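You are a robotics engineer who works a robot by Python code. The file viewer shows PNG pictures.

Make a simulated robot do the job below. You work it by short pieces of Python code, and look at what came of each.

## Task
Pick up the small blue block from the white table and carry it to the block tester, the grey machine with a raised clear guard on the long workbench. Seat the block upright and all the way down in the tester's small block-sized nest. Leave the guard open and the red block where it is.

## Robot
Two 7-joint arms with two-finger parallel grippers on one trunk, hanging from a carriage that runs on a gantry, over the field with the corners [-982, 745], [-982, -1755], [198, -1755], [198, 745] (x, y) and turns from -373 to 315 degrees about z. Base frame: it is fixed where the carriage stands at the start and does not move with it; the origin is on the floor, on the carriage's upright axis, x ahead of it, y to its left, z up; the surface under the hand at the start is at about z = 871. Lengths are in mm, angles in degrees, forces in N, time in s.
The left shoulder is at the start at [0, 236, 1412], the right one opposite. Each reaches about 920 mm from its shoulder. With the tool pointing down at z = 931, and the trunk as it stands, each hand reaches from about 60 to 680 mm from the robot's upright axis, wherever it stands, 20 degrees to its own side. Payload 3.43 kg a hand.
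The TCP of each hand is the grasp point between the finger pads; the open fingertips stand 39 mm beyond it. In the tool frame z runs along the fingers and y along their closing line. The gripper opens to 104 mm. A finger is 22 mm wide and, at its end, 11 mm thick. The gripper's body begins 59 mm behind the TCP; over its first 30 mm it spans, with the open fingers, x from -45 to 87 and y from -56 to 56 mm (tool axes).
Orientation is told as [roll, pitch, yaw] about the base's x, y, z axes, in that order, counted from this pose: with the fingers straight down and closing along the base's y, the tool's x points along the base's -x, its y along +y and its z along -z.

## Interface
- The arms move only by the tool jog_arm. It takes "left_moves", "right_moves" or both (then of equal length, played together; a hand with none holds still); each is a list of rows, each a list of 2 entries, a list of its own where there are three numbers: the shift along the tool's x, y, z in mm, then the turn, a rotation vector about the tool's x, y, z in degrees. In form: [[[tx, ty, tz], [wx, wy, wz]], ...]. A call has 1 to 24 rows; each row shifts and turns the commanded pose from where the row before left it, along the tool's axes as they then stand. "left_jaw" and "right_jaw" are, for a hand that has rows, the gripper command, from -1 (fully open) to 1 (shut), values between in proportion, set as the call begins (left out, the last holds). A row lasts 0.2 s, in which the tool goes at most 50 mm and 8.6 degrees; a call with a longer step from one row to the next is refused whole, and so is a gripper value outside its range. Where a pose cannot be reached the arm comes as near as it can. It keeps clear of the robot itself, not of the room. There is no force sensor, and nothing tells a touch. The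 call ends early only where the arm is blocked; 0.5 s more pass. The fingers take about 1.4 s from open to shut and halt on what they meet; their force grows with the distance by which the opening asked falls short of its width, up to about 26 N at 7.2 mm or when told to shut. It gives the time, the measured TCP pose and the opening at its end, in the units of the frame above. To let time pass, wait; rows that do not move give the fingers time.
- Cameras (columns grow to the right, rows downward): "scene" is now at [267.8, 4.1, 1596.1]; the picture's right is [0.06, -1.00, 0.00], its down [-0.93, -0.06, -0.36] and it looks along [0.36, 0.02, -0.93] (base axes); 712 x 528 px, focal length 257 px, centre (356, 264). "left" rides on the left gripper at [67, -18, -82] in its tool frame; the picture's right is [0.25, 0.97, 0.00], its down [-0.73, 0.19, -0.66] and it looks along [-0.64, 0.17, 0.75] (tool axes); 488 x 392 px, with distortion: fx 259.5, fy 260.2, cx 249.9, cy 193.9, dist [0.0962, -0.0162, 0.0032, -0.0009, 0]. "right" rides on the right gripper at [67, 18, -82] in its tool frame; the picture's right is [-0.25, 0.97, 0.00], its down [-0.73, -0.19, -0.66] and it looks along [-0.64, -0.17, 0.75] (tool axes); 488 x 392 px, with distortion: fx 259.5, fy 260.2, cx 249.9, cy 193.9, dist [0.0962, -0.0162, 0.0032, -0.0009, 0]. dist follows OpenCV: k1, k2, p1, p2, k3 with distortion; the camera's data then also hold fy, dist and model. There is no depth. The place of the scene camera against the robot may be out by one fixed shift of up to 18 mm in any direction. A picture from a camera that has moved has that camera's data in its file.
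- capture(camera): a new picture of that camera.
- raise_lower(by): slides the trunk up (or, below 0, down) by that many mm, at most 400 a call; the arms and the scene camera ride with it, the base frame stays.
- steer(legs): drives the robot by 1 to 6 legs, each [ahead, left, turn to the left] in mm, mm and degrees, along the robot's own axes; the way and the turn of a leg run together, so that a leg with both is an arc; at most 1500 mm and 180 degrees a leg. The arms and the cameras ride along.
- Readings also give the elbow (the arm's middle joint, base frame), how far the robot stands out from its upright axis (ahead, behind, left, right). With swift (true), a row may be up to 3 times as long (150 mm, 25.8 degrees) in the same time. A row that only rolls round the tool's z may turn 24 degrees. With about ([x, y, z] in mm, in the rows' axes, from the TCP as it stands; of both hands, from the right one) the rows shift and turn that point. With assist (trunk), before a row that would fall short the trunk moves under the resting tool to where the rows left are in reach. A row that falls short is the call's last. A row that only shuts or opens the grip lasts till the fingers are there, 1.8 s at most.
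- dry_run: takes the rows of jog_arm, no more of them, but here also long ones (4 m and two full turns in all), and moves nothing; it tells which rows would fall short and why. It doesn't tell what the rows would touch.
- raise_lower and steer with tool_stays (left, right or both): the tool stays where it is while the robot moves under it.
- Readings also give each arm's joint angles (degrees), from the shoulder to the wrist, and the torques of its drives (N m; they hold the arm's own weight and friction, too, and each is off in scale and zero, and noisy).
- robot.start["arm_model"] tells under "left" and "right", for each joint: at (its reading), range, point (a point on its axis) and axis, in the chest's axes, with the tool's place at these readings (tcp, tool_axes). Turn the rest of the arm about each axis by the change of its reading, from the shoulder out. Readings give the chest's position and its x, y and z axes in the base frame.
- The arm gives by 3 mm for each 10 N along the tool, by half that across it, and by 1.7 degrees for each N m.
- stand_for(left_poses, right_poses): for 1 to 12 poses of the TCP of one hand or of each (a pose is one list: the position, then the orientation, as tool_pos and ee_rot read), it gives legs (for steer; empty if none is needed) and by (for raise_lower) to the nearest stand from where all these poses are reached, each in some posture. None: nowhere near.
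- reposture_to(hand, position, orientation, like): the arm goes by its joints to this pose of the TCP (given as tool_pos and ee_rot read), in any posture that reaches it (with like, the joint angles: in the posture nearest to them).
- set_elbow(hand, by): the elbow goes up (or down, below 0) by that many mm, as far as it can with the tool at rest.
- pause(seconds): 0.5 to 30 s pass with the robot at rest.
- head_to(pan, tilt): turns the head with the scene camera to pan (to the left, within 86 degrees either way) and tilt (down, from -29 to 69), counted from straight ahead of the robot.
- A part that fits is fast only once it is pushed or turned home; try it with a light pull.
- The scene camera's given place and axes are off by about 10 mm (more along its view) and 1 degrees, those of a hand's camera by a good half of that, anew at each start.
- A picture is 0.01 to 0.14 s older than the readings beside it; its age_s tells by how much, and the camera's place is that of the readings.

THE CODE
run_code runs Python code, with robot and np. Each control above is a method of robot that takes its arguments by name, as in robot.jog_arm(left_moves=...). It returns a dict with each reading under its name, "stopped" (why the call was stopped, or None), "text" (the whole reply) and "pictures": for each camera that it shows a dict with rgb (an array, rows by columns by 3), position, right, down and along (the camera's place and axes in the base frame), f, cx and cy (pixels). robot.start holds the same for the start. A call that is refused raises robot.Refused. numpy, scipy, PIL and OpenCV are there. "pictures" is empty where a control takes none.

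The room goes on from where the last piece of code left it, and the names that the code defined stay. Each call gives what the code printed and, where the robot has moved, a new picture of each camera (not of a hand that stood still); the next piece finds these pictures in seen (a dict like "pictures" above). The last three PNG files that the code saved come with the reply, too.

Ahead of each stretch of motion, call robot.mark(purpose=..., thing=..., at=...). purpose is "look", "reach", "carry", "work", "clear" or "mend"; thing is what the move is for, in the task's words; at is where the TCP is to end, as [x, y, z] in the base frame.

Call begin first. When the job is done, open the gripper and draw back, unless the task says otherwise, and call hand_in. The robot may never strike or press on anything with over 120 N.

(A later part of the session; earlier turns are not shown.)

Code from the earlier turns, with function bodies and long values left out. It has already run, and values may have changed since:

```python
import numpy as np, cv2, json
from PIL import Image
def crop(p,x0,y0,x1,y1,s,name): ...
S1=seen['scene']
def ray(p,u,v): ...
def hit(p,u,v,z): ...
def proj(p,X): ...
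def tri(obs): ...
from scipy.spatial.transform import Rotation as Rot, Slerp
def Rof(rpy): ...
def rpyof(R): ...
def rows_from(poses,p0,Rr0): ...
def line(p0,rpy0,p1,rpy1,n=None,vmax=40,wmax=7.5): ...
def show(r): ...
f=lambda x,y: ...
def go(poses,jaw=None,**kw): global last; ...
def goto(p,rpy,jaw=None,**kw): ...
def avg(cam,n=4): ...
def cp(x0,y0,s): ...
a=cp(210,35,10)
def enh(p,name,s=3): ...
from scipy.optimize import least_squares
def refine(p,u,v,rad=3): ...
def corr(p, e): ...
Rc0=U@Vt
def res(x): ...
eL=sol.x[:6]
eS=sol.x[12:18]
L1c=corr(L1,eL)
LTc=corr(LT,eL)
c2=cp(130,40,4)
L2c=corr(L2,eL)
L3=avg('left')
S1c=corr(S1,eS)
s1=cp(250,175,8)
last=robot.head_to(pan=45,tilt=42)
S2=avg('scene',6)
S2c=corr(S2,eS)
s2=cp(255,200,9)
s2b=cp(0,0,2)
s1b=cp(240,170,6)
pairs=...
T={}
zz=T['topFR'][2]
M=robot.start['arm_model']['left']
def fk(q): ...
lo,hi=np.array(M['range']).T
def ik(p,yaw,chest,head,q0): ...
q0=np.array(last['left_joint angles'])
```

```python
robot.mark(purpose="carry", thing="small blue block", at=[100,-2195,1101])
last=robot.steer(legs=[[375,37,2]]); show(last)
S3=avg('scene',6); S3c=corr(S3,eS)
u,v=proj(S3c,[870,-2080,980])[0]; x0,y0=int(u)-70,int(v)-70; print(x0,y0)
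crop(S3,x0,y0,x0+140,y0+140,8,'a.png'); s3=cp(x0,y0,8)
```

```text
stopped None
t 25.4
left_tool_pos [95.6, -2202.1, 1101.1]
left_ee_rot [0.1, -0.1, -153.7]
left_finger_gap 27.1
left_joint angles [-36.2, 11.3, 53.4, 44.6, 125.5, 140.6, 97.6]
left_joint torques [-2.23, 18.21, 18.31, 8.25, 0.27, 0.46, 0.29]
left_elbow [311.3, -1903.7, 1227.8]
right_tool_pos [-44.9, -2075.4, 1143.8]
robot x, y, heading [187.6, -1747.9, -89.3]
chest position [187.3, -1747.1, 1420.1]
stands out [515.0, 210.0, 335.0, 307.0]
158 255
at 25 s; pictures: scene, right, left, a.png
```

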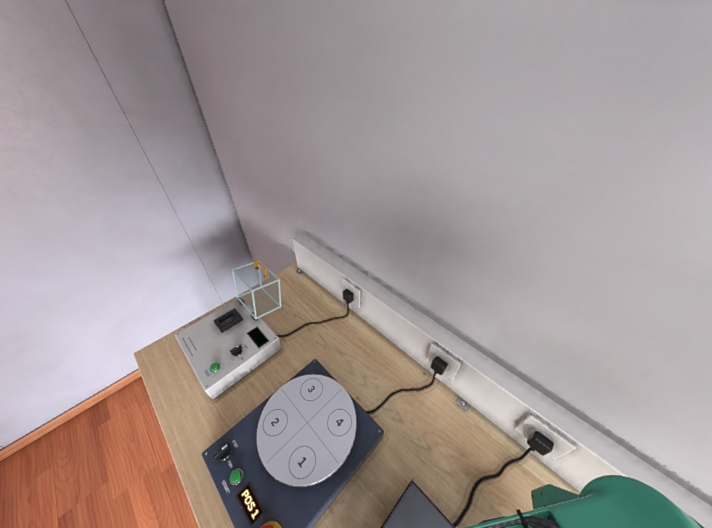

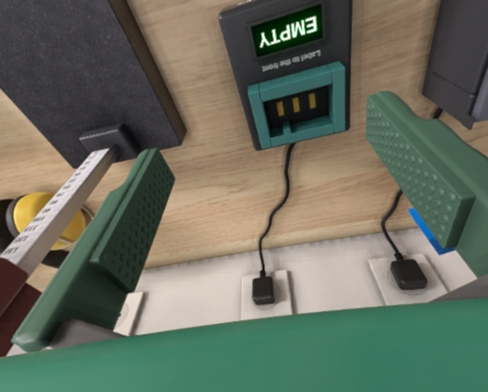

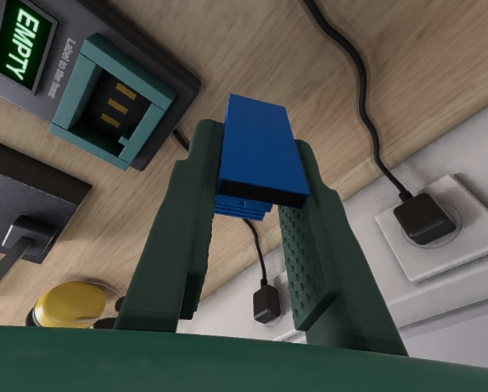

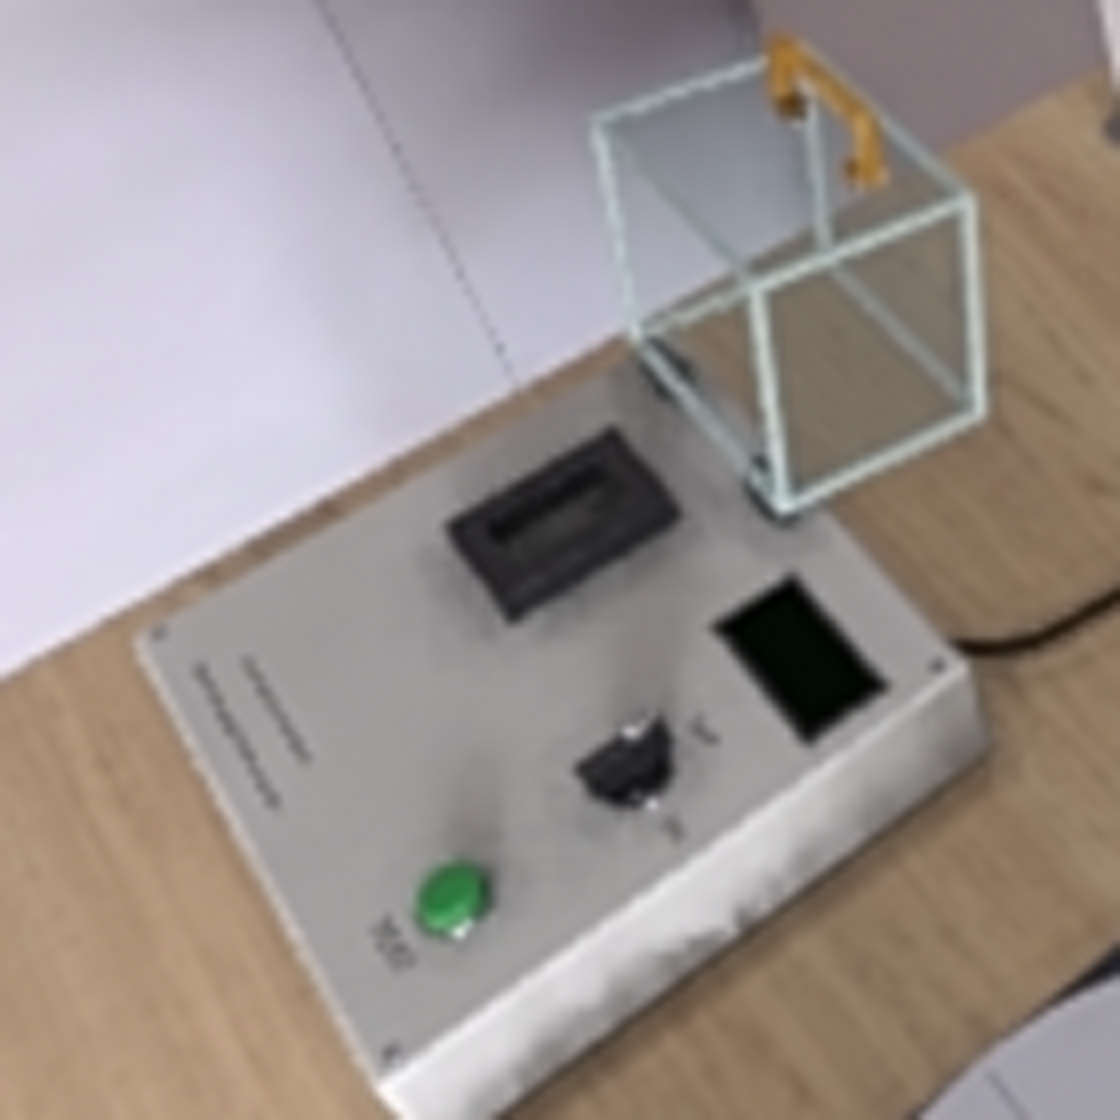

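```python
pairs=dict(scrFL=((143,636),(158,634)),scrFR=((467,904),(391,1052)),scrBR=((836,643),(936,666)),green=((482,798),(452,895)),
 nFL=((378,548),(446,526)),nBL=((498,478),(615,428)),gTL=((502,190),(598,122)),gTR=((692,297),(757,287)),gBL=((497,410),(637,337)),gBR=((679,525),(786,510)),gTRb=((840,248),(968,200)),
 d1=((635,620),(712,627)),d2=((688,585),(794,575)),d3=((797,657),(888,686)),d4=((745,693),(811,746)))
for k,(u,v) in pairs.items():
    T[k],e=tri([(S2c,*s2(*u)),(S3c,*s3(*v))]); print(k,T[k].round(0),e)
print('printer top', tri([(S2c,*s2b(946,686)),(S3c,412,482)]))
poses=line(last['left_tool_pos'],last['left_ee_rot'],[905,-2070,1090],[0,0,-90],n=24)
rows=rows_from(poses,last['left_tool_pos'],Rof(last['left_ee_rot']))
print(max(np.linalg.norm(r_[0]) for r_ in rows)); print(robot.dry_run(left_moves=rows)['text'])
```

```text
scrFL [  966. -1958.   962.] [1.2, 1.2]
scrFR [  744. -1958.   963.] [0.8, 0.8]
scrBR [  746. -2161.   959.] [0.9, 0.9]
green [  779. -1994.   968.] [0.9, 0.9]
nFL [  926. -2056.   974.] [1.2, 1.2]
nBL [  929. -2125.   971.] [1.1, 1.1]
gTL [  963. -2174.  1088.] [1.3, 1.3]
gTR [  840. -2175.  1088.] [0.5, 0.5]
gBL [  963. -2153.   976.] [1.3, 1.3]
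gBR [  835. -2153.   979.] [0.6, 0.6]
gTRb [  837. -2259.  1073.] [1.4, 1.4]
d1 [  817. -2109.   964.] [1.6, 1.6]
d2 [  821. -2143.   958.] [1.2, 1.2]
d3 [  752. -2144.   958.] [0.5, 0.5]
d4 [  748. -2110.   963.] [0.3, 0.3]
printer top (array([  253.52, -2173.32,   984.92]), [0.5, 0.5])
44.57522355853091
every row is in reach
at 25 s; pictures: scene
```

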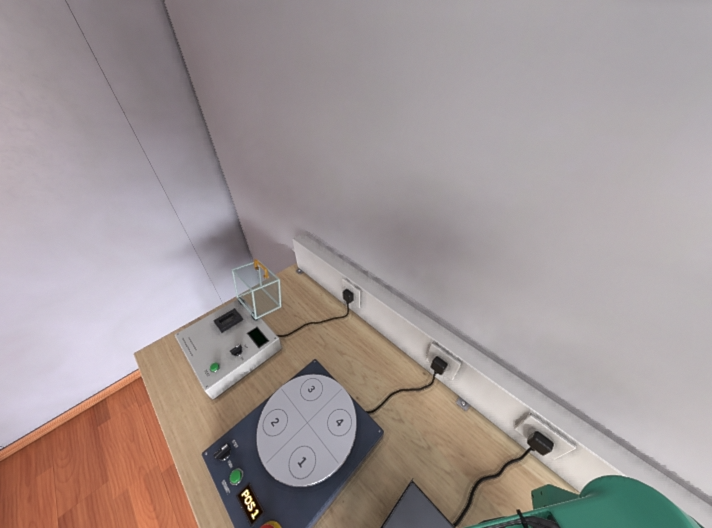

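```python
robot.mark(purpose="carry", thing="small blue block", at=[842,-2083,1105])
r=goto([842,-2083,1105],[0,0,-90],n=23)
L7=avg('left',6); L7c=corr(L7,eL); P7=dict(last)
crop(L7,230,20,400,170,7,'a.png')
```

```text
stopped None
t 30.5
left_tool_pos [843.3, -2082.2, 1106.1]
left_ee_rot [-0.1, 0.2, -90.2]
left_finger_gap 27.1
left_joint angles [50.7, 3.6, 60.0, 46.4, 124.3, 142.2, 73.2]
left_joint torques [-2.62, 16.38, 18.3, 8.52, 0.24, 0.29, 0.24]
left_elbow [557.6, -1854.3, 1227.3]
right_tool_pos [-44.7, -2075.8, 1143.7]
robot x, y, heading [187.7, -1748.4, -89.3]
chest position [186.8, -1747.1, 1426.0]
stands out [400.0, 207.0, 709.0, 307.0]
at 31 s; pictures: scene, left, a.png
```

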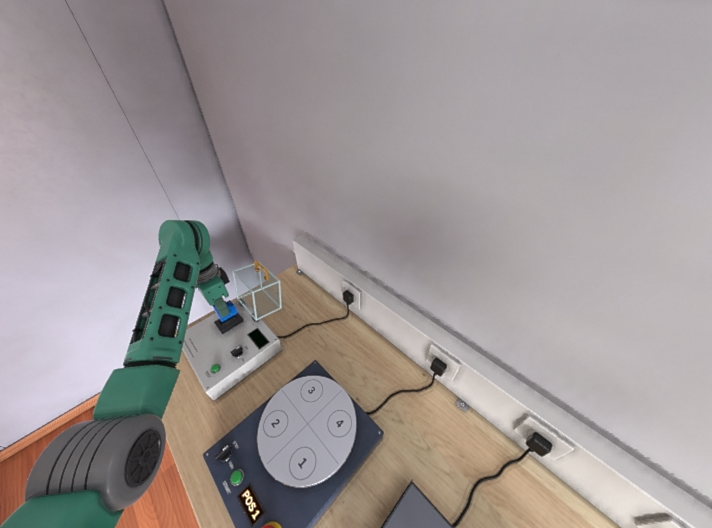

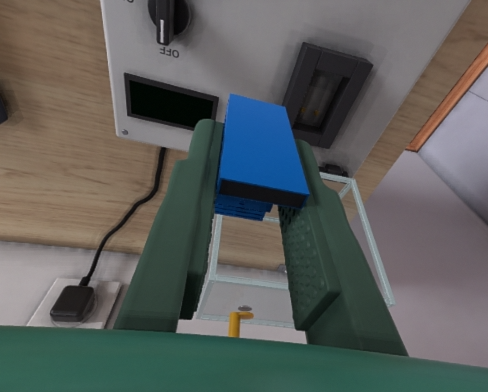

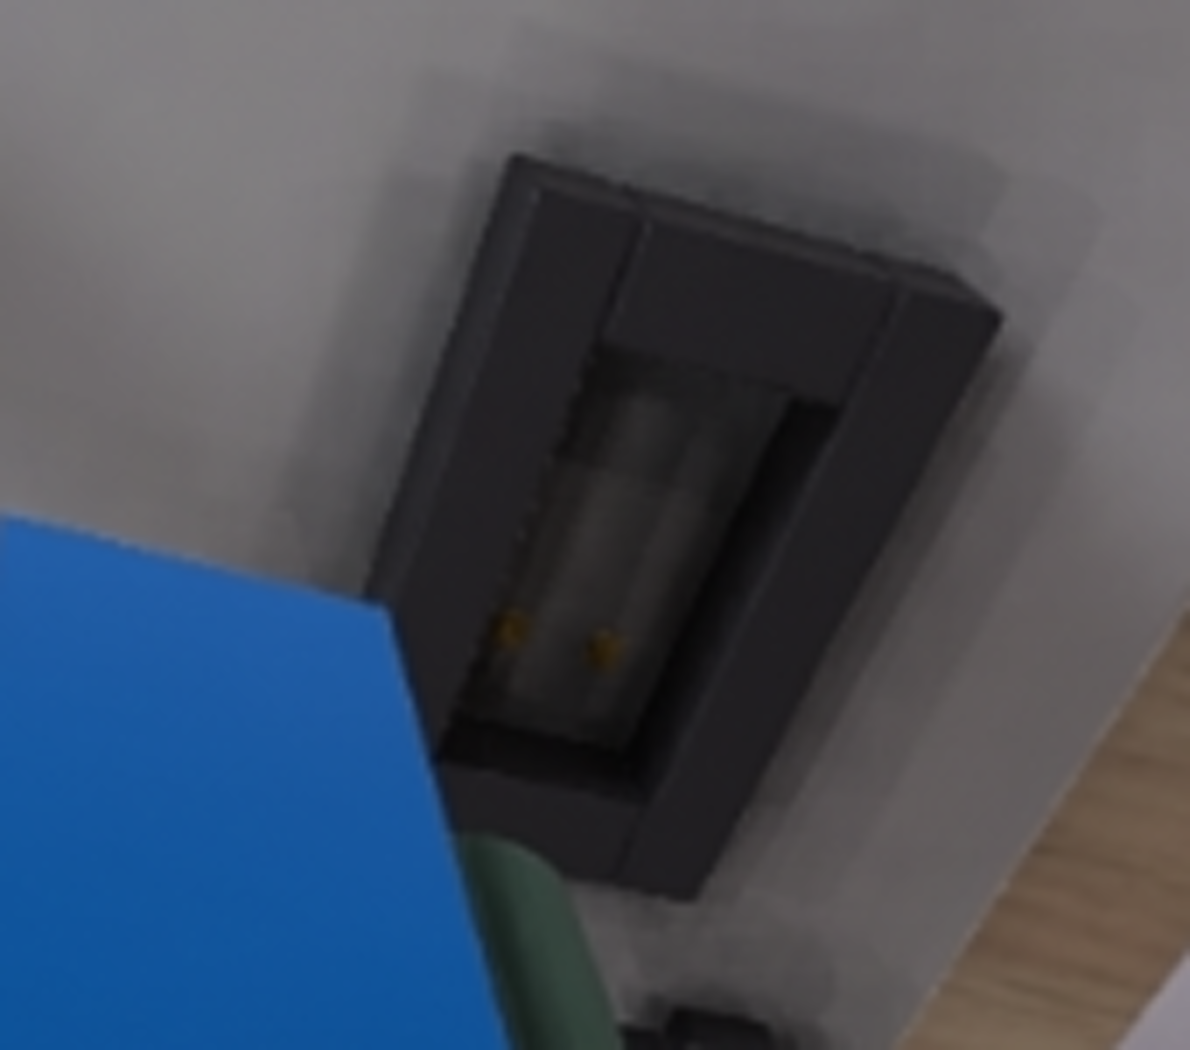

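```python
def cropg(p,x0,y0,x1,y1,s,name,lo_=5,hi_=90,g=0.8):
    im=p['rgb'][y0:y1,x0:x1].astype(np.float32)
    im=cv2.resize(im,None,fx=s,fy=s,interpolation=cv2.INTER_CUBIC)
    Image.fromarray((np.clip((im-lo_)/(hi_-lo_),0,1)**g*255).astype(np.uint8)).save(name)
cropg(L7,275,35,380,155,10,'a.png')
n7=cp(230,20,7)
for nm,q,qq in [('nFL',(1003,316),(446,526)),('nBL',(695,900),(615,428))]:
    print(nm,tri([(L7c,*n7(*q)),(S3c,*s3(*qq))]))
for nm,q,qq in [('d1',(218,97),(712,627)),('d3',(127,116),(888,686)),('d4',(124,72.5),(811,746)),('scr',(125,132),(936,666))]:
    print(nm,tri([(L7c,*q),(S3c,*s3(*qq))]))
for z in (965,970,975):
    print(z,[hit(L7c,*n7(*q),z)[:2].round(1) for q in [(535,192),(1003,316),(695,900),(600,343),(843,403),(645,800)]])
```

```text
nFL (array([  929.79, -2055.74,   971.91]), [0.0, 0.0])
nBL (array([  928.99, -2125.5 ,   972.76]), [0.7, 0.7])
d1 (array([  823.27, -2109.45,   959.07]), [0.3, 0.3])
d3 (array([  750.87, -2143.73,   961.91]), [0.7, 0.7])
d4 (array([  750.27, -2110.2 ,   959.18]), [0.3, 0.3])
scr (array([  747.39, -2161.44,   959.31]), [0.6, 0.6])
965 [array([  879.7, -2057.2]), array([  933.2, -2056.8]), array([  933.4, -2129.9]), array([  892.2, -2068.8]), array([  921.1, -2068.4]), array([  920.5, -2117.8])]
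970 [array([  878.5, -2056.4]), array([  930.7, -2056.1]), array([  930.9, -2127.5]), array([  890.7, -2067.7]), array([  918.8, -2067.4]), array([  918.3, -2115.6])]
975 [array([  877.2, -2055.7]), array([  928.3, -2055.3]), array([  928.4, -2125. ]), array([  889.2, -2066.7]), array([  916.6, -2066.3]), array([  916.1, -2113.4])]
at 31 s; pictures: a.png
```

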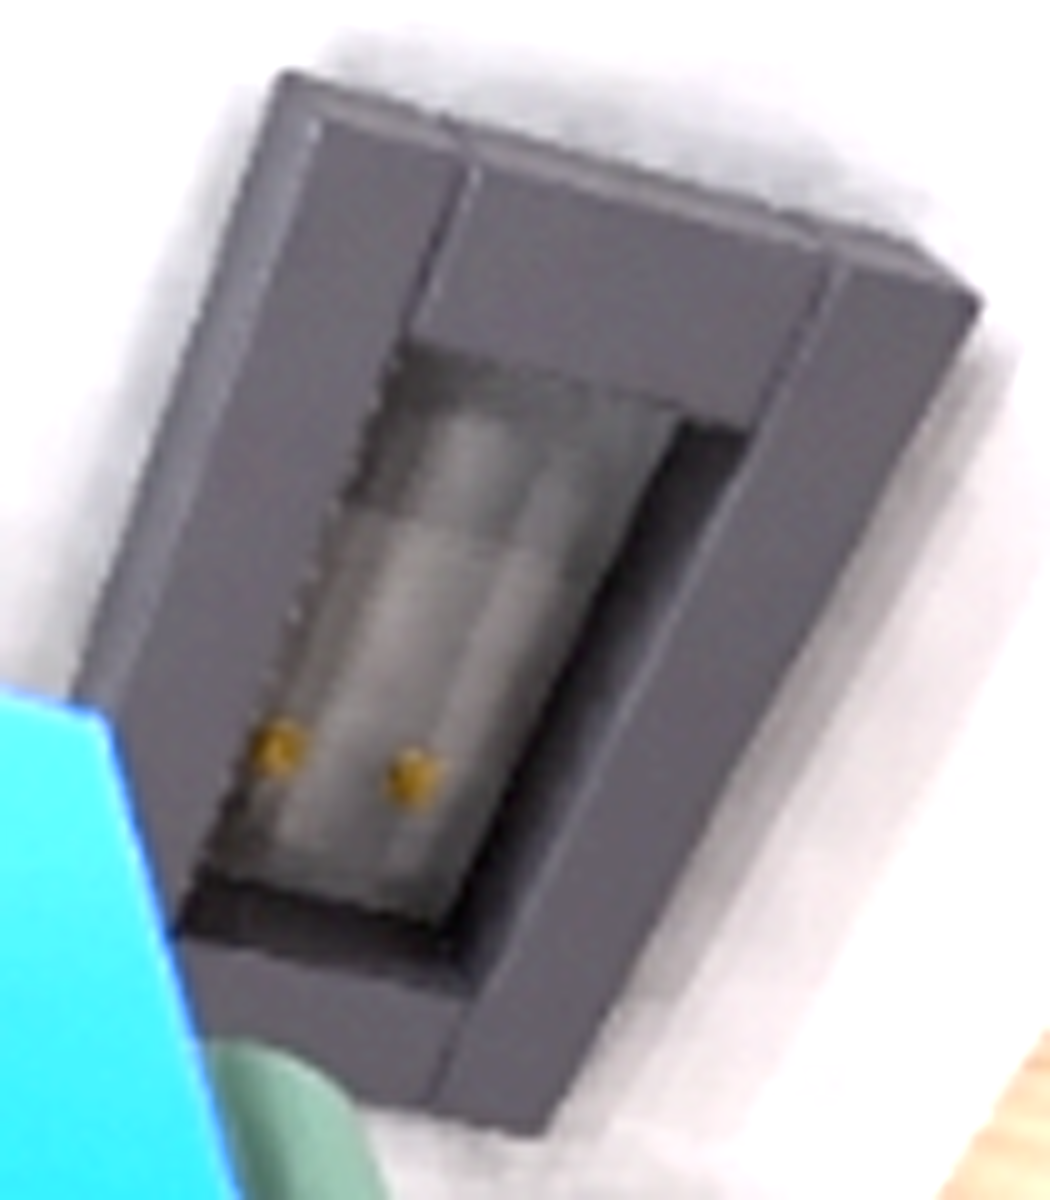

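```python
robot.mark(purpose="carry", thing="small blue block", at=[904,-2083,1040])
p0=np.array(last['left_tool_pos']); p1=np.array([904,-2083,1040.])
base=line(p0,last['left_ee_rot'],p1,[0,0,-89.8],n=7)
poses=[]
for q,Q in base:
    s=np.linalg.norm(q-p0)/np.linalg.norm(p1-p0); sx=1-(1-s)**1.5; sz=s**1.3
    poses.append((np.array([p0[0]+(p1[0]-p0[0])*sx,q[1],p0[2]+(p1[2]-p0[2])*sz]),Q))
r=go(poses)
L8=avg('left',8); L8c=corr(L8,eL); P8=dict(last)
cropg(L8,180,30,340,170,7,'a.png',hi_=140)
```

```text
stopped None
t 32.4
left_tool_pos [903.0, -2085.5, 1042.0]
left_ee_rot [0.3, -0.3, -89.7]
left_finger_gap 27.1
left_joint angles [54.3, 18.4, 40.5, 42.3, 135.8, 125.8, 81.3]
left_joint torques [-3.78, 18.95, 18.19, 9.21, 0.3, 0.19, 0.38]
left_elbow [596.9, -1865.6, 1219.3]
right_tool_pos [-44.8, -2075.7, 1143.7]
robot x, y, heading [187.7, -1748.4, -89.3]
chest position [189.2, -1747.0, 1423.6]
stands out [400.0, 208.0, 768.0, 307.0]
at 32 s; pictures: scene, left, a.png
```

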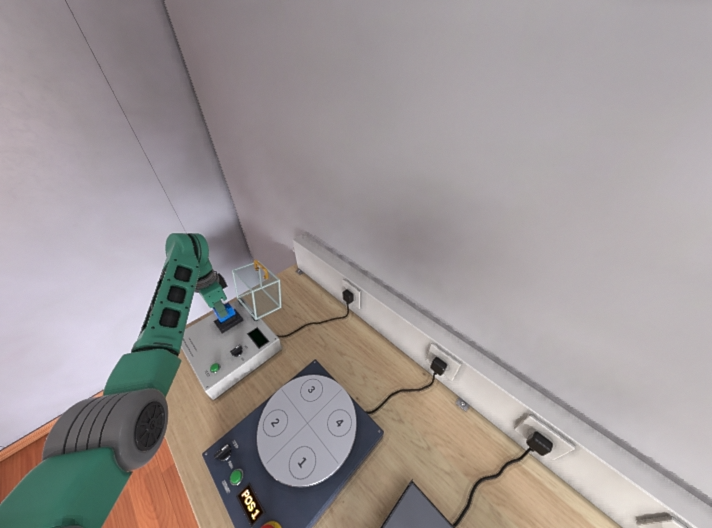

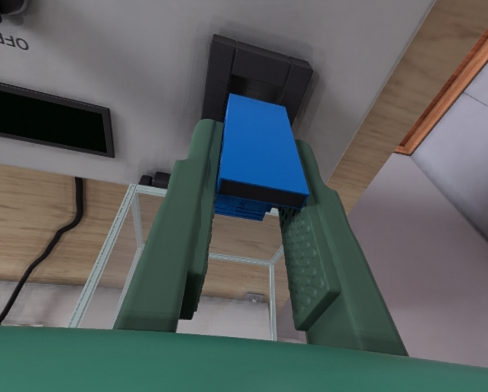

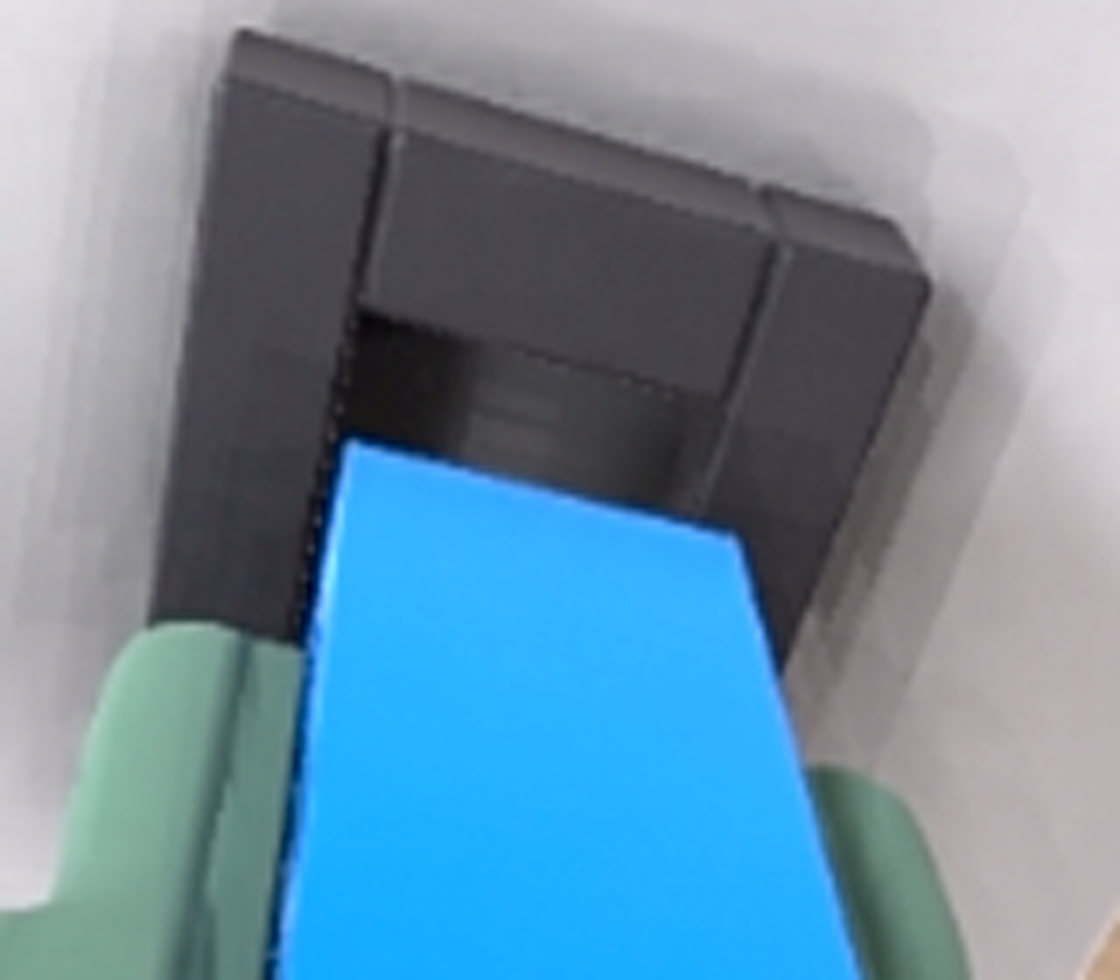

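```python
n8=cp(180,30,7); m7=cp(275,35,10)
prs=dict(oL=((318,120),(226,78)),oR=((984,300),(932,280)),sL=((468,160),(392,130)),sR=((835,256),(779,238)),pL=((405,338),(358,310)),pR=((757,428),(724,403)),bL=((284,68),(240,28)),bR=((915,238),(893,217)))
for k,(u,v) in prs.items(): print(k,tri([(L7c,*m7(*u)),(L8c,*n8(*v))]))
print('disp',tri([(L7c,218.5,97),(L8c,110,108.5)]))
for z in (970,972,974):
    print(z,'L8',[hit(L8c,*n8(*v),z)[:2].round(1) for k,(u,v) in list(prs.items())[:6]],hit(L8c,*n8(148,622),z)[:2],hit(L8c,*n8(784,668),z)[:2])
    print(z,'L7',[hit(L7c,*m7(*u),z)[:2].round(1) for k,(u,v) in list(prs.items())[:6]],hit(L7c,*m7(478,995),z)[:2],hit(L7c,*m7(172,935),z)[:2])
bl=hit(LTc,*n8(346,436),46);br=hit(LTc,*n8(738,535),46);print('block in tool',bl,br)
def toolpose(p):
    Rc=np.stack([p['right'],p['down'],p['along']],1); R=Rc@Rc0.T; return np.array(p['position'])-R@np.array([67,-18,-82.]),R
tp,tR=toolpose(L8); print(tp,rpyof(tR)); print('block in base',tp+tR@bl,tp+tR@br)
for nm,q,h in [('tl',(362,552),63.5),('tr',(719,616),63.5),('fr',(530,724),33)]: print(nm,hit(LTc,*c2(*q),46-h))
```

```text
oL (array([  877.98, -2055.84,   972.69]), [0.1, 0.1])
oR (array([  929.01, -2055.47,   973.56]), [0.1, 0.1])
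sL (array([  889.33, -2055.85,   972.47]), [0.3, 0.3])
sR (array([  917.39, -2055.45,   973.06]), [0.2, 0.2])
pL (array([  889.27, -2067.01,   974.27]), [0.3, 0.3])
pR (array([  917.05, -2066.58,   974.76]), [0.1, 0.1])
bL (array([  877.74, -2055.55,   958.75]), [0.2, 0.2])
bR (array([  928.39, -2054.97,   959.88]), [0.2, 0.2])
disp (array([  823.82, -2110.3 ,   957.85]), [0.2, 0.2])
970 L8 [array([  877.9, -2056.6]), array([  930.1, -2056.3]), array([  889.5, -2056.7]), array([  918.2, -2056.4]), array([  889.5, -2068.6]), array([  918.2, -2068.1])] [  877.4  -2096.68] [  930.55 -2087.5 ]
970 L7 [array([  878.6, -2056.1]), array([  930.8, -2055.9]), array([  890., -2056.]), array([  918.6, -2055.7]), array([  890.5, -2067.6]), array([  919.1, -2067.5])] [  918.94 -2115.66] [  890.47 -2116.51]
972 L8 [array([  878. , -2056.1]), array([  929.5, -2055.9]), array([  889.4, -2056.2]), array([  917.7, -2055.9]), array([  889.4, -2068. ]), array([  917.7, -2067.5])] [  877.52 -2095.69] [  929.93 -2086.63]
972 L7 [array([  878.1, -2055.8]), array([  929.8, -2055.6]), array([  889.4, -2055.7]), array([  917.8, -2055.4]), array([  889.9, -2067.2]), array([  918.2, -2067.1])] [  918.05 -2114.8 ] [  889.86 -2115.63]
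974 L8 [array([  878.1, -2055.7]), array([  928.9, -2055.4]), array([  889.4, -2055.8]), array([  917.3, -2055.5]), array([  889.4, -2067.4]), array([  917.3, -2066.9])] [  877.63 -2094.69] [  929.31 -2085.76]
974 L7 [array([  877.6, -2055.5]), array([  928.8, -2055.3]), array([  888.8, -2055.4]), array([  916.9, -2055.1]), array([  889.2, -2066.8]), array([  917.3, -2066.6])] [  917.17 -2113.93] [  889.24 -2114.76]
block in tool [ 15.04 -13.5   46.  ] [15.   13.42 46.  ]
[  903.01 -2083.48  1040.43] [  0.23  -0.29 -89.59]
block in base [  889.59 -2068.77   994.3 ] [  916.51 -2068.62   994.41]
tl [ 14.76 -13.09 -17.5 ]
tr [ 15.08  13.13 -17.5 ]
fr [-29.85  13.28  13.  ]
at 32 s; pictures: none, as the robot has not moved
```

```python
def nudge(d,n,jaw=None,w=(0,0,0)):
    global last
    tp,tR=toolpose(robot.capture(camera='left')['pictures']['left'])
    dt=tR.T@np.array(d,float); wt=tR.T@np.array(w,float)
    k=np.minimum(1,np.minimum(np.arange(n)+.7,n-np.arange(n)-.3)/max(1,n*.25)); k/=k.sum()
    a_=dict(left_moves=[[[float(x) for x in dt*s],[float(x) for x in wt*s]] for s in k])
    if jaw is not None: a_['left_jaw']=jaw
    last=robot.jog_arm(**a_); show(last)
robot.mark(purpose="carry", thing="small blue block", at=[903.4,-2083.1,1023])
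nudge([0.35,0.35,-17],4)
L9=avg('left',8); L9c=corr(L9,eL)
cropg(L9,180,30,340,170,7,'a.png',hi_=140)
tp,tR=toolpose(L9); print(tp,rpyof(tR)); print('block in base',tp+tR@bl,tp+tR@br)
```

```text
stopped None
t 33.7
left_tool_pos [903.0, -2083.5, 1023.5]
left_ee_rot [0.2, -0.3, -89.7]
left_finger_gap 27.1
left_joint angles [54.4, 18.7, 38.3, 42.3, 137.6, 122.8, 82.9]
left_joint torques [-2.4, 18.26, 18.53, 8.68, 0.34, 0.25, 0.26]
left_elbow [592.5, -1866.8, 1213.2]
right_tool_pos [-44.9, -2075.7, 1143.7]
robot x, y, heading [187.7, -1748.4, -89.3]
chest position [189.2, -1747.0, 1423.6]
stands out [399.0, 208.0, 769.0, 307.0]
[  903.86 -2083.08  1021.99] [  0.15  -0.3  -89.53]
block in base [  890.37 -2068.39   975.87] [  917.29 -2068.22   975.94]
at 34 s; pictures: scene, left, a.png
```

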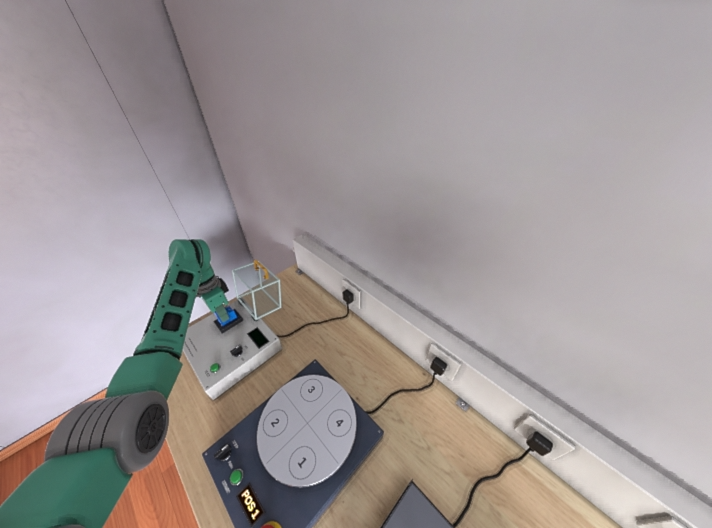

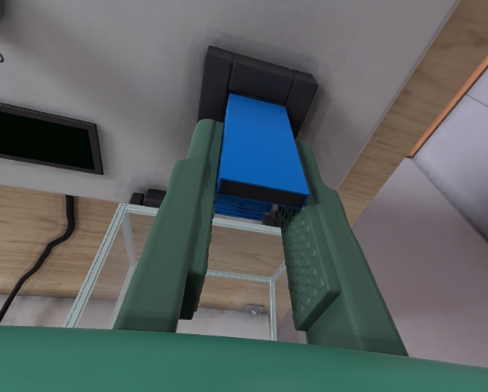

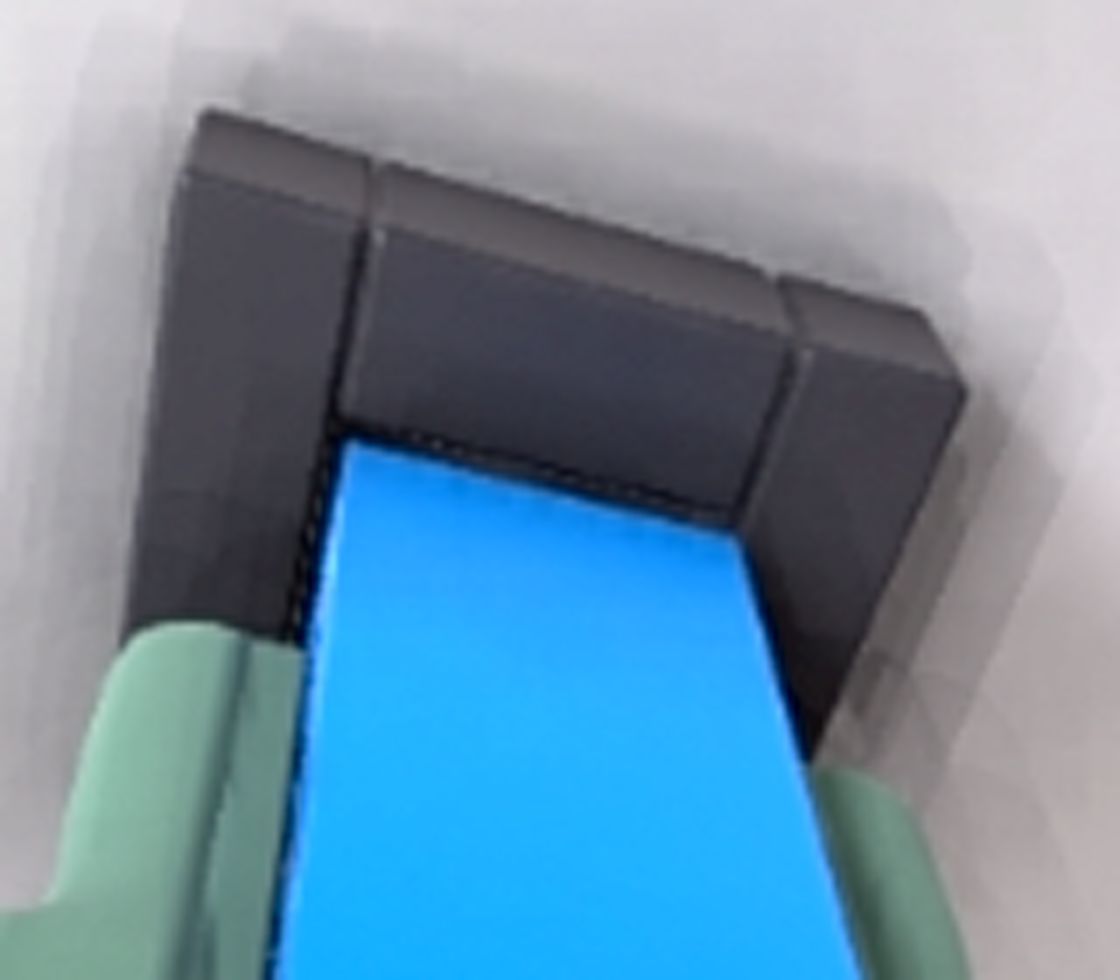

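```python
q9=dict(oL=(183,171),oR=(968,390),sL=(369,226),sR=(799,347),pL=(332,414),pR=(738,517),bL=(205,108),bR=(921,312))
for k,v in q9.items(): print(k,tri([(L7c,*m7(*prs[k][0])),(L8c,*n8(*prs[k][1])),(L9c,*n8(*v))]))
for z in (48,49,50):
    print(z,{k:hit(LTc,*n8(*v),z)[:2].round(1) for k,v in list(q9.items())[:6]},hit(LTc,*n8(121,650),z)[:2],hit(LTc,*n8(820,762),z)[:2])
print(bl,br)
```

```text
oL (array([  877.95, -2056.03,   973.49]), [0.5, 0.2, 0.7])
oR (array([  928.22, -2055.36,   975.75]), [0.4, 0.3, 0.6])
sL (array([  889.25, -2056.02,   973.44]), [0.6, 0.2, 0.7])
sR (array([  916.87, -2055.49,   975.04]), [0.7, 0.3, 0.8])
pL (array([  889.17, -2067.03,   975.16]), [0.5, 0.2, 0.5])
pR (array([  916.65, -2066.46,   976.22]), [0.4, 0.2, 0.5])
bL (array([  877.78, -2055.81,   959.25]), [0.6, 0.2, 0.7])
bR (array([  927.62, -2054.93,   962.14]), [0.5, 0.3, 0.7])
48 {'oL': array([ 26.9, -25.7]), 'oR': array([26.7, 25.3]), 'sL': array([ 26.8, -14.4]), 'sR': array([26.6, 13.6]), 'pL': array([ 15.5, -14.6]), 'pR': array([15.4, 13.5])} [ -4.21 -26.14] [-0.63 25.7 ]
49 {'oL': array([ 26.7, -25.8]), 'oR': array([26.4, 25.6]), 'sL': array([ 26.6, -14.4]), 'sR': array([26.3, 13.9]), 'pL': array([ 15.1, -14.6]), 'pR': array([15.1, 13.8])} [ -4.72 -26.22] [-1.11 26.05]
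50 {'oL': array([ 26.4, -25.9]), 'oR': array([26.1, 25.9]), 'sL': array([ 26.3, -14.4]), 'sR': array([26.1, 14.1]), 'pL': array([ 14.8, -14.6]), 'pR': array([14.7, 14. ])} [ -5.24 -26.29] [-1.59 26.39]
[ 15.04 -13.5   46.  ] [15.   13.42 46.  ]
at 34 s; pictures: none, as the robot has not moved
```

```python
robot.mark(purpose="carry", thing="small blue block", at=[903.4,-2083.8,1014])
last=robot.jog_arm(left_moves=[[[-0.7,-0.35,0.5],[0,0,0]],[[0,0,1.5],[0,0,0]],[[0,0,2.5],[0,0,0]],[[0,0,2.5],[0,0,0]],[[0,0,1.5],[0,0,0]]]); show(last)
L10=avg('left',6); L10c=corr(L10,eL)
cropg(L10,180,30,340,170,7,'a.png',hi_=140)
tp,tR=toolpose(L10); print(tp,rpyof(tR)); print('block in base',tp+tR@bl,tp+tR@br)
```

```text
stopped None
t 35.0
left_tool_pos [903.3, -2083.5, 1021.8]
left_ee_rot [0.1, -0.9, -89.8]
left_finger_gap 27.1
left_joint angles [54.5, 18.6, 38.0, 42.7, 138.4, 122.3, 83.1]
left_joint torques [-1.86, 14.04, 13.63, 4.96, 0.17, -0.27, 0.4]
left_elbow [593.1, -1862.6, 1212.2]
right_tool_pos [-44.2, -2076.9, 1142.9]
robot x, y, heading [187.6, -1748.4, -89.3]
chest position [189.6, -1747.1, 1423.8]
stands out [399.0, 208.0, 769.0, 306.0]
[  904.06 -2084.32  1021.53] [  0.15  -0.92 -89.7 ]
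block in base [  890.61 -2070.09   975.26] [  917.53 -2069.99   975.33]
at 35 s; pictures: scene, a.png
```

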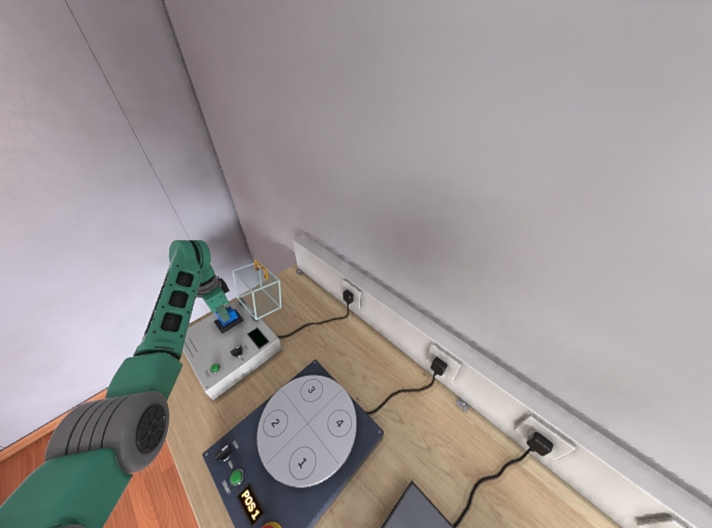

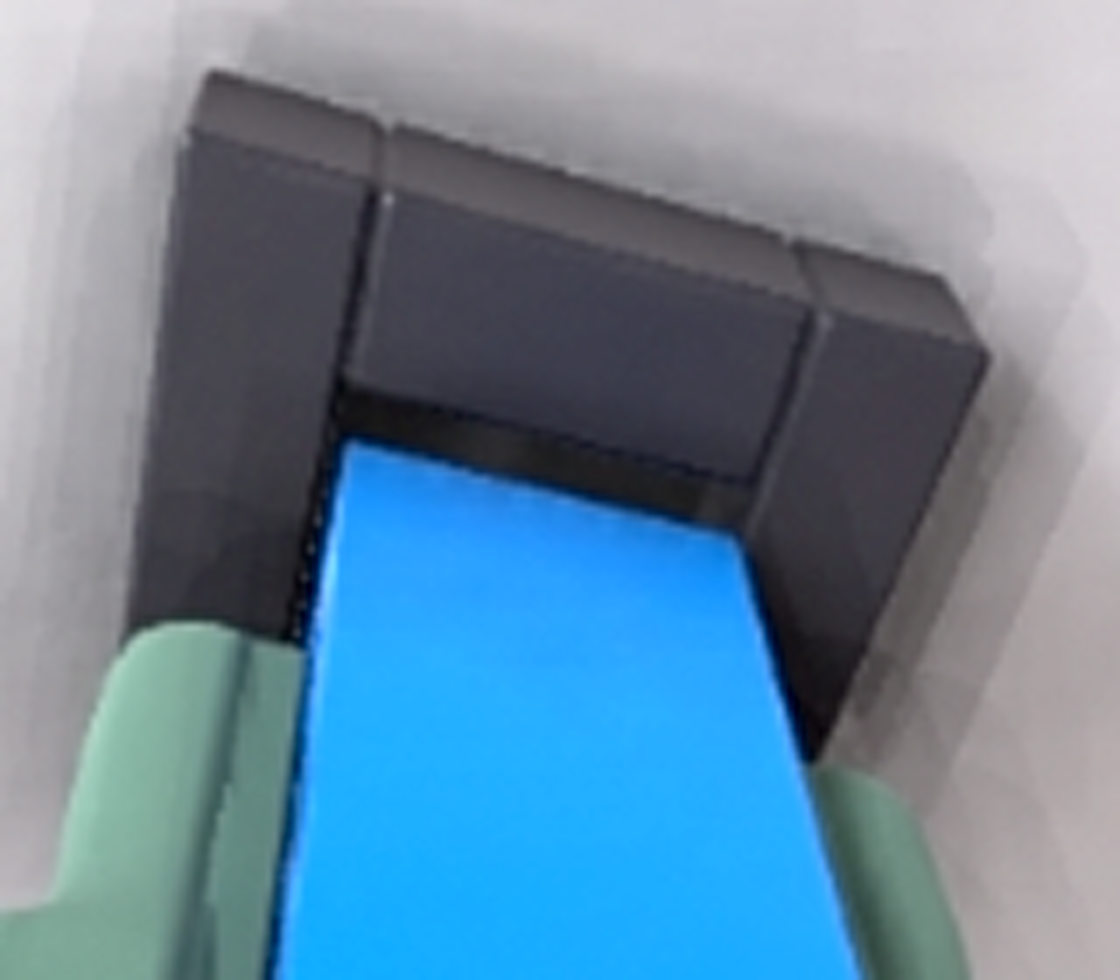

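```python
q10=dict(oL=(188,131),oR=(992,355),sL=(378,190),sR=(818,313),pL=(338,378),pR=(752,487))
for z in (46,46.5): print('L10',z,{k:hit(LTc,*n8(*v),z)[:2].round(1) for k,v in q10.items()})
for z in (46.5,47,47.5): print('L9',z,{k:hit(LTc,*n8(*v),z)[:2].round(1) for k,v in list(q9.items())[:6]})
def ortho(pc,z,xr,yr,s=20,lo_=5,hi_=140):
    xs=np.arange(xr[0],xr[1],1/s); ys=np.arange(yr[0],yr[1],-1/s); X,Y=np.meshgrid(xs,ys)
    uv=proj(pc,np.stack([X.ravel(),Y.ravel(),np.full(X.size,z)],1)).reshape(X.shape+(2,)).astype(np.float32)
    im=cv2.remap(pc['rgb'].astype(np.float32),uv[...,0],uv[...,1],cv2.INTER_CUBIC)
    im=(np.clip((im-lo_)/(hi_-lo_),0,1)**.8*255).astype(np.uint8).copy()
    for x in np.arange(np.ceil(xr[0]/5)*5,xr[1],5):
        cv2.line(im,(int((x-xr[0])*s),0),(int((x-xr[0])*s),10),(255,0,0),1); cv2.putText(im,str(int(x)),(int((x-xr[0])*s)-12,24),0,.4,(255,0,0))
    for y in np.arange(np.floor(yr[0]/5)*5,yr[1],-5):
        cv2.line(im,(0,int((yr[0]-y)*s)),(10,int((yr[0]-y)*s)),(255,0,0),1); cv2.putText(im,str(int(y)),(12,int((yr[0]-y)*s)+4),0,.4,(255,0,0))
    return im
Image.fromarray(ortho(L7c,975,(870,935),(-2050,-2130),s=14,hi_=80)).save('a.png')
# block length from the pictures taken on the table
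for nm,qa,qb,qc in [('bbl',(313,140),(398,171),(396,211)),('bbr',(620,248),(599,222),(616,267)),('tl',(312,396),(367,446),(354,545)),('tr',(692,520),(676,507),(712,611)),('fl',(162,828),(321,611),(309,686)),('fr',(458,918),(519,646),(527,722))]:
    X,e=tri([(L1c,*a(*qa)),(L2c,*c2(*qb)),(corr(L3,eL),*c2(*qc))]); print(nm,(Rot.from_euler('z',64.5,degrees=True).apply(X-[460,-105,871.5])).round(1),e)
```

```text
L10 46 {'oL': array([ 29.5, -25.6]), 'oR': array([29.5, 25.1]), 'sL': array([ 29.3, -14.3]), 'sR': array([29.3, 13.6]), 'pL': array([ 18.4, -14.7]), 'pR': array([18.2, 13.2])}
L10 46.5 {'oL': array([ 29.4, -25.6]), 'oR': array([29.3, 25.3]), 'sL': array([ 29.2, -14.3]), 'sR': array([29.1, 13.7]), 'pL': array([ 18.2, -14.7]), 'pR': array([18.1, 13.4])}
L9 46.5 {'oL': array([ 27.3, -25.6]), 'oR': array([27. , 24.7]), 'sL': array([ 27.2, -14.4]), 'sR': array([27. , 13.3]), 'pL': array([ 16. , -14.6]), 'pR': array([16. , 13.1])}
L9 47 {'oL': array([ 27.2, -25.7]), 'oR': array([26.9, 24.9]), 'sL': array([ 27.1, -14.4]), 'sR': array([26.9, 13.4]), 'pL': array([ 15.8, -14.6]), 'pR': array([15.8, 13.3])}
L9 47.5 {'oL': array([ 27. , -25.7]), 'oR': array([26.8, 25.1]), 'sL': array([ 26.9, -14.4]), 'sR': array([26.7, 13.5]), 'pL': array([ 15.6, -14.6]), 'pR': array([15.6, 13.4])}
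bbl [-21.6 -12.8  -4.9] [0.3, 0.3, 0.5]
bbr [-23.2  13.6   0.4] [0.3, 0.4, 0.7]
tl [-22.  -12.5  62.1] [0.1, 0.6, 0.5]
tr [-22.8  14.   63.1] [0.3, 0.6, 0.9]
fl [ 23.1 -12.9  31.7] [0.0, 0.4, 0.4]
fr [23.1 14.  31.8] [0.4, 0.4, 0.8]
at 35 s; pictures: a.png
```

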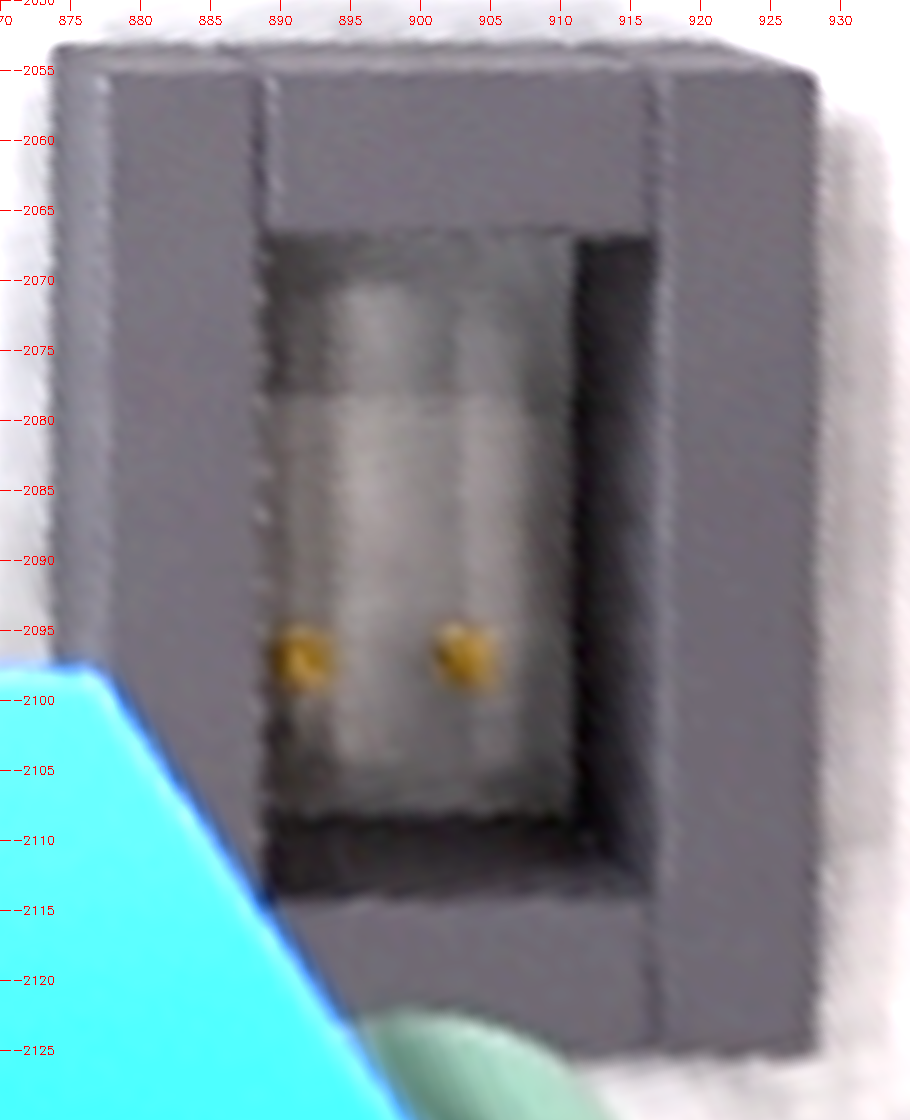

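```python
robot.mark(purpose="mend", thing="small blue block", at=[903.4,-2083,1023])
last=robot.jog_arm(left_moves=[[[0,0,-3],[0,0,0]],[[0,0,-4],[0,0,0]],[[0.8,0,-2],[0,0,0]]]); show(last)
L11=avg('left',6); L11c=corr(L11,eL)
cropg(L11,180,30,340,170,7,'a.png',hi_=140)
tp,tR=toolpose(L11); print(tp,rpyof(tR)); print('block in base',tp+tR@bl,tp+tR@br)
```

```text
stopped None
t 36.0
left_tool_pos [902.4, -2083.7, 1022.5]
left_ee_rot [0.2, -0.3, -89.6]
left_finger_gap 27.1
left_joint angles [54.4, 18.4, 38.5, 42.6, 137.4, 123.1, 82.8]
left_joint torques [-2.43, 18.75, 19.03, 8.54, 0.26, 0.35, 0.2]
left_elbow [594.1, -1865.1, 1212.2]
right_tool_pos [-46.1, -2076.2, 1143.3]
robot x, y, heading [187.7, -1748.4, -89.3]
chest position [189.1, -1747.0, 1423.6]
stands out [399.0, 208.0, 768.0, 307.0]
[  902.27 -2083.05  1023.47] [  0.17  -0.27 -89.55]
block in base [  888.78 -2068.33   977.36] [  915.7  -2068.16   977.44]
at 36 s; pictures: scene, a.png
```

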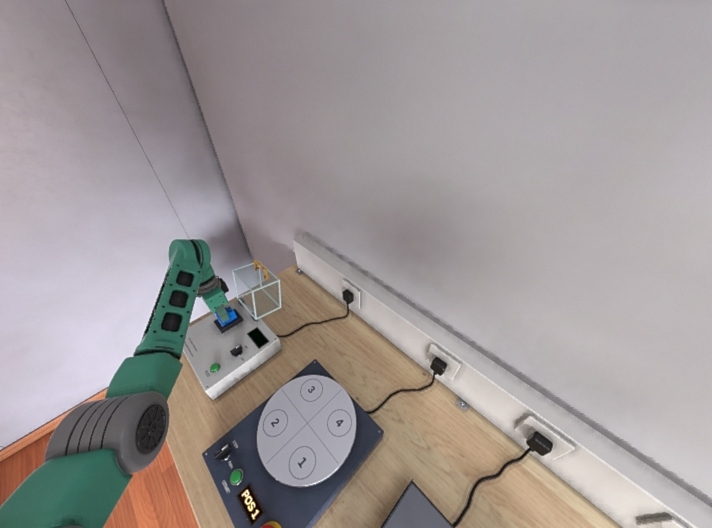

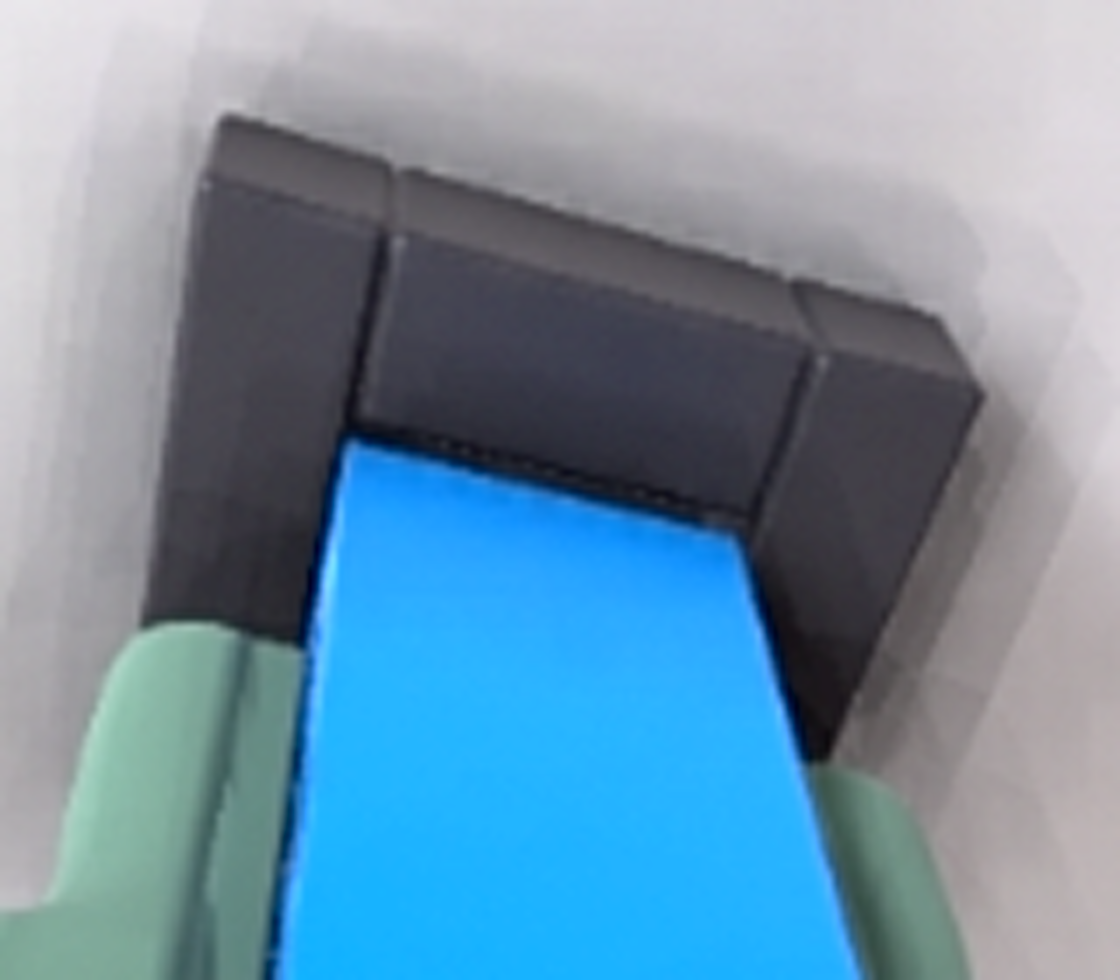

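```python
q11=dict(oL=(206,177),oR=(985,396),sL=(390,232),sR=(816,352),pL=(354,420),pR=(755,521))
for z in (47,47.5,48): print('L11',z,{k:hit(LTc,*n8(*v),z)[:2].round(1) for k,v in q11.items()})
def ortho_t(p,z):
    pc=dict(LTc); pc['rgb']=p['rgb']
    # rows: tool x (downwards = away), columns: tool y
    s=16; ys=np.arange(-30,30,1/s); xs=np.arange(34,4,-1/s); Y,X=np.meshgrid(ys,xs)
    uv=proj(pc,np.stack([X.ravel(),Y.ravel(),np.full(X.size,z)],1)).reshape(X.shape+(2,)).astype(np.float32)
    im=cv2.remap(pc['rgb'].astype(np.float32),uv[...,0],uv[...,1],cv2.INTER_CUBIC)
    return im,xs,ys
def edges(p,z):
    im,xs,ys=ortho_t(p,z); g=im[...,0]
    prof=g[(xs<24)&(xs>17)].mean(0); d=np.gradient(cv2.GaussianBlur(prof[None],(0,0),3)[0])
    def pk(d,c,m): w=np.clip(d*m-0.5*(d*m).max(),0,None); return (w*c).sum()/w.sum()
    yl=pk(-d,ys,ys<-20); yr=pk(d,ys,ys>20)
    return round(yl,2),round(yr,2),'mid',round((yl+yr)/2,2),'w',round(yr-yl,2)
for nm,p,z in [('L9',L9,47),('L10',L10,46.2),('L11',L11,47.5)]: print(nm,edges(p,z))
Image.fromarray((np.clip((np.vstack([ortho_t(L9,47)[0],ortho_t(L11,47.5)[0]])-5)/120,0,1)**.8*255).astype(np.uint8)).save('a.png')
```

```text
L11 47 {'oL': array([ 27.2, -24.3]), 'oR': array([26.8, 26.1]), 'sL': array([ 27.1, -13.1]), 'sR': array([26.8, 14.6]), 'pL': array([ 15.8, -13.2]), 'pR': array([15.8, 14.5])}
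L11 47.5 {'oL': array([ 27.1, -24.3]), 'oR': array([26.7, 26.3]), 'sL': array([ 26.9, -13.1]), 'sR': array([26.7, 14.7]), 'pL': array([ 15.6, -13.1]), 'pR': array([15.6, 14.6])}
L11 48 {'oL': array([ 26.9, -24.4]), 'oR': array([26.6, 26.5]), 'sL': array([ 26.8, -13.1]), 'sR': array([26.6, 14.8]), 'pL': array([ 15.4, -13.1]), 'pR': array([15.5, 14.7])}
L9 (np.float64(-26.17), np.float64(25.2), 'mid', np.float64(-0.48), 'w', np.float64(51.37))
L10 (np.float64(-26.09), np.float64(25.85), 'mid', np.float64(-0.12), 'w', np.float64(51.94))
L11 (np.float64(-24.93), np.float64(26.27), 'mid', np.float64(0.67), 'w', np.float64(51.21))
at 36 s; pictures: a.png
```

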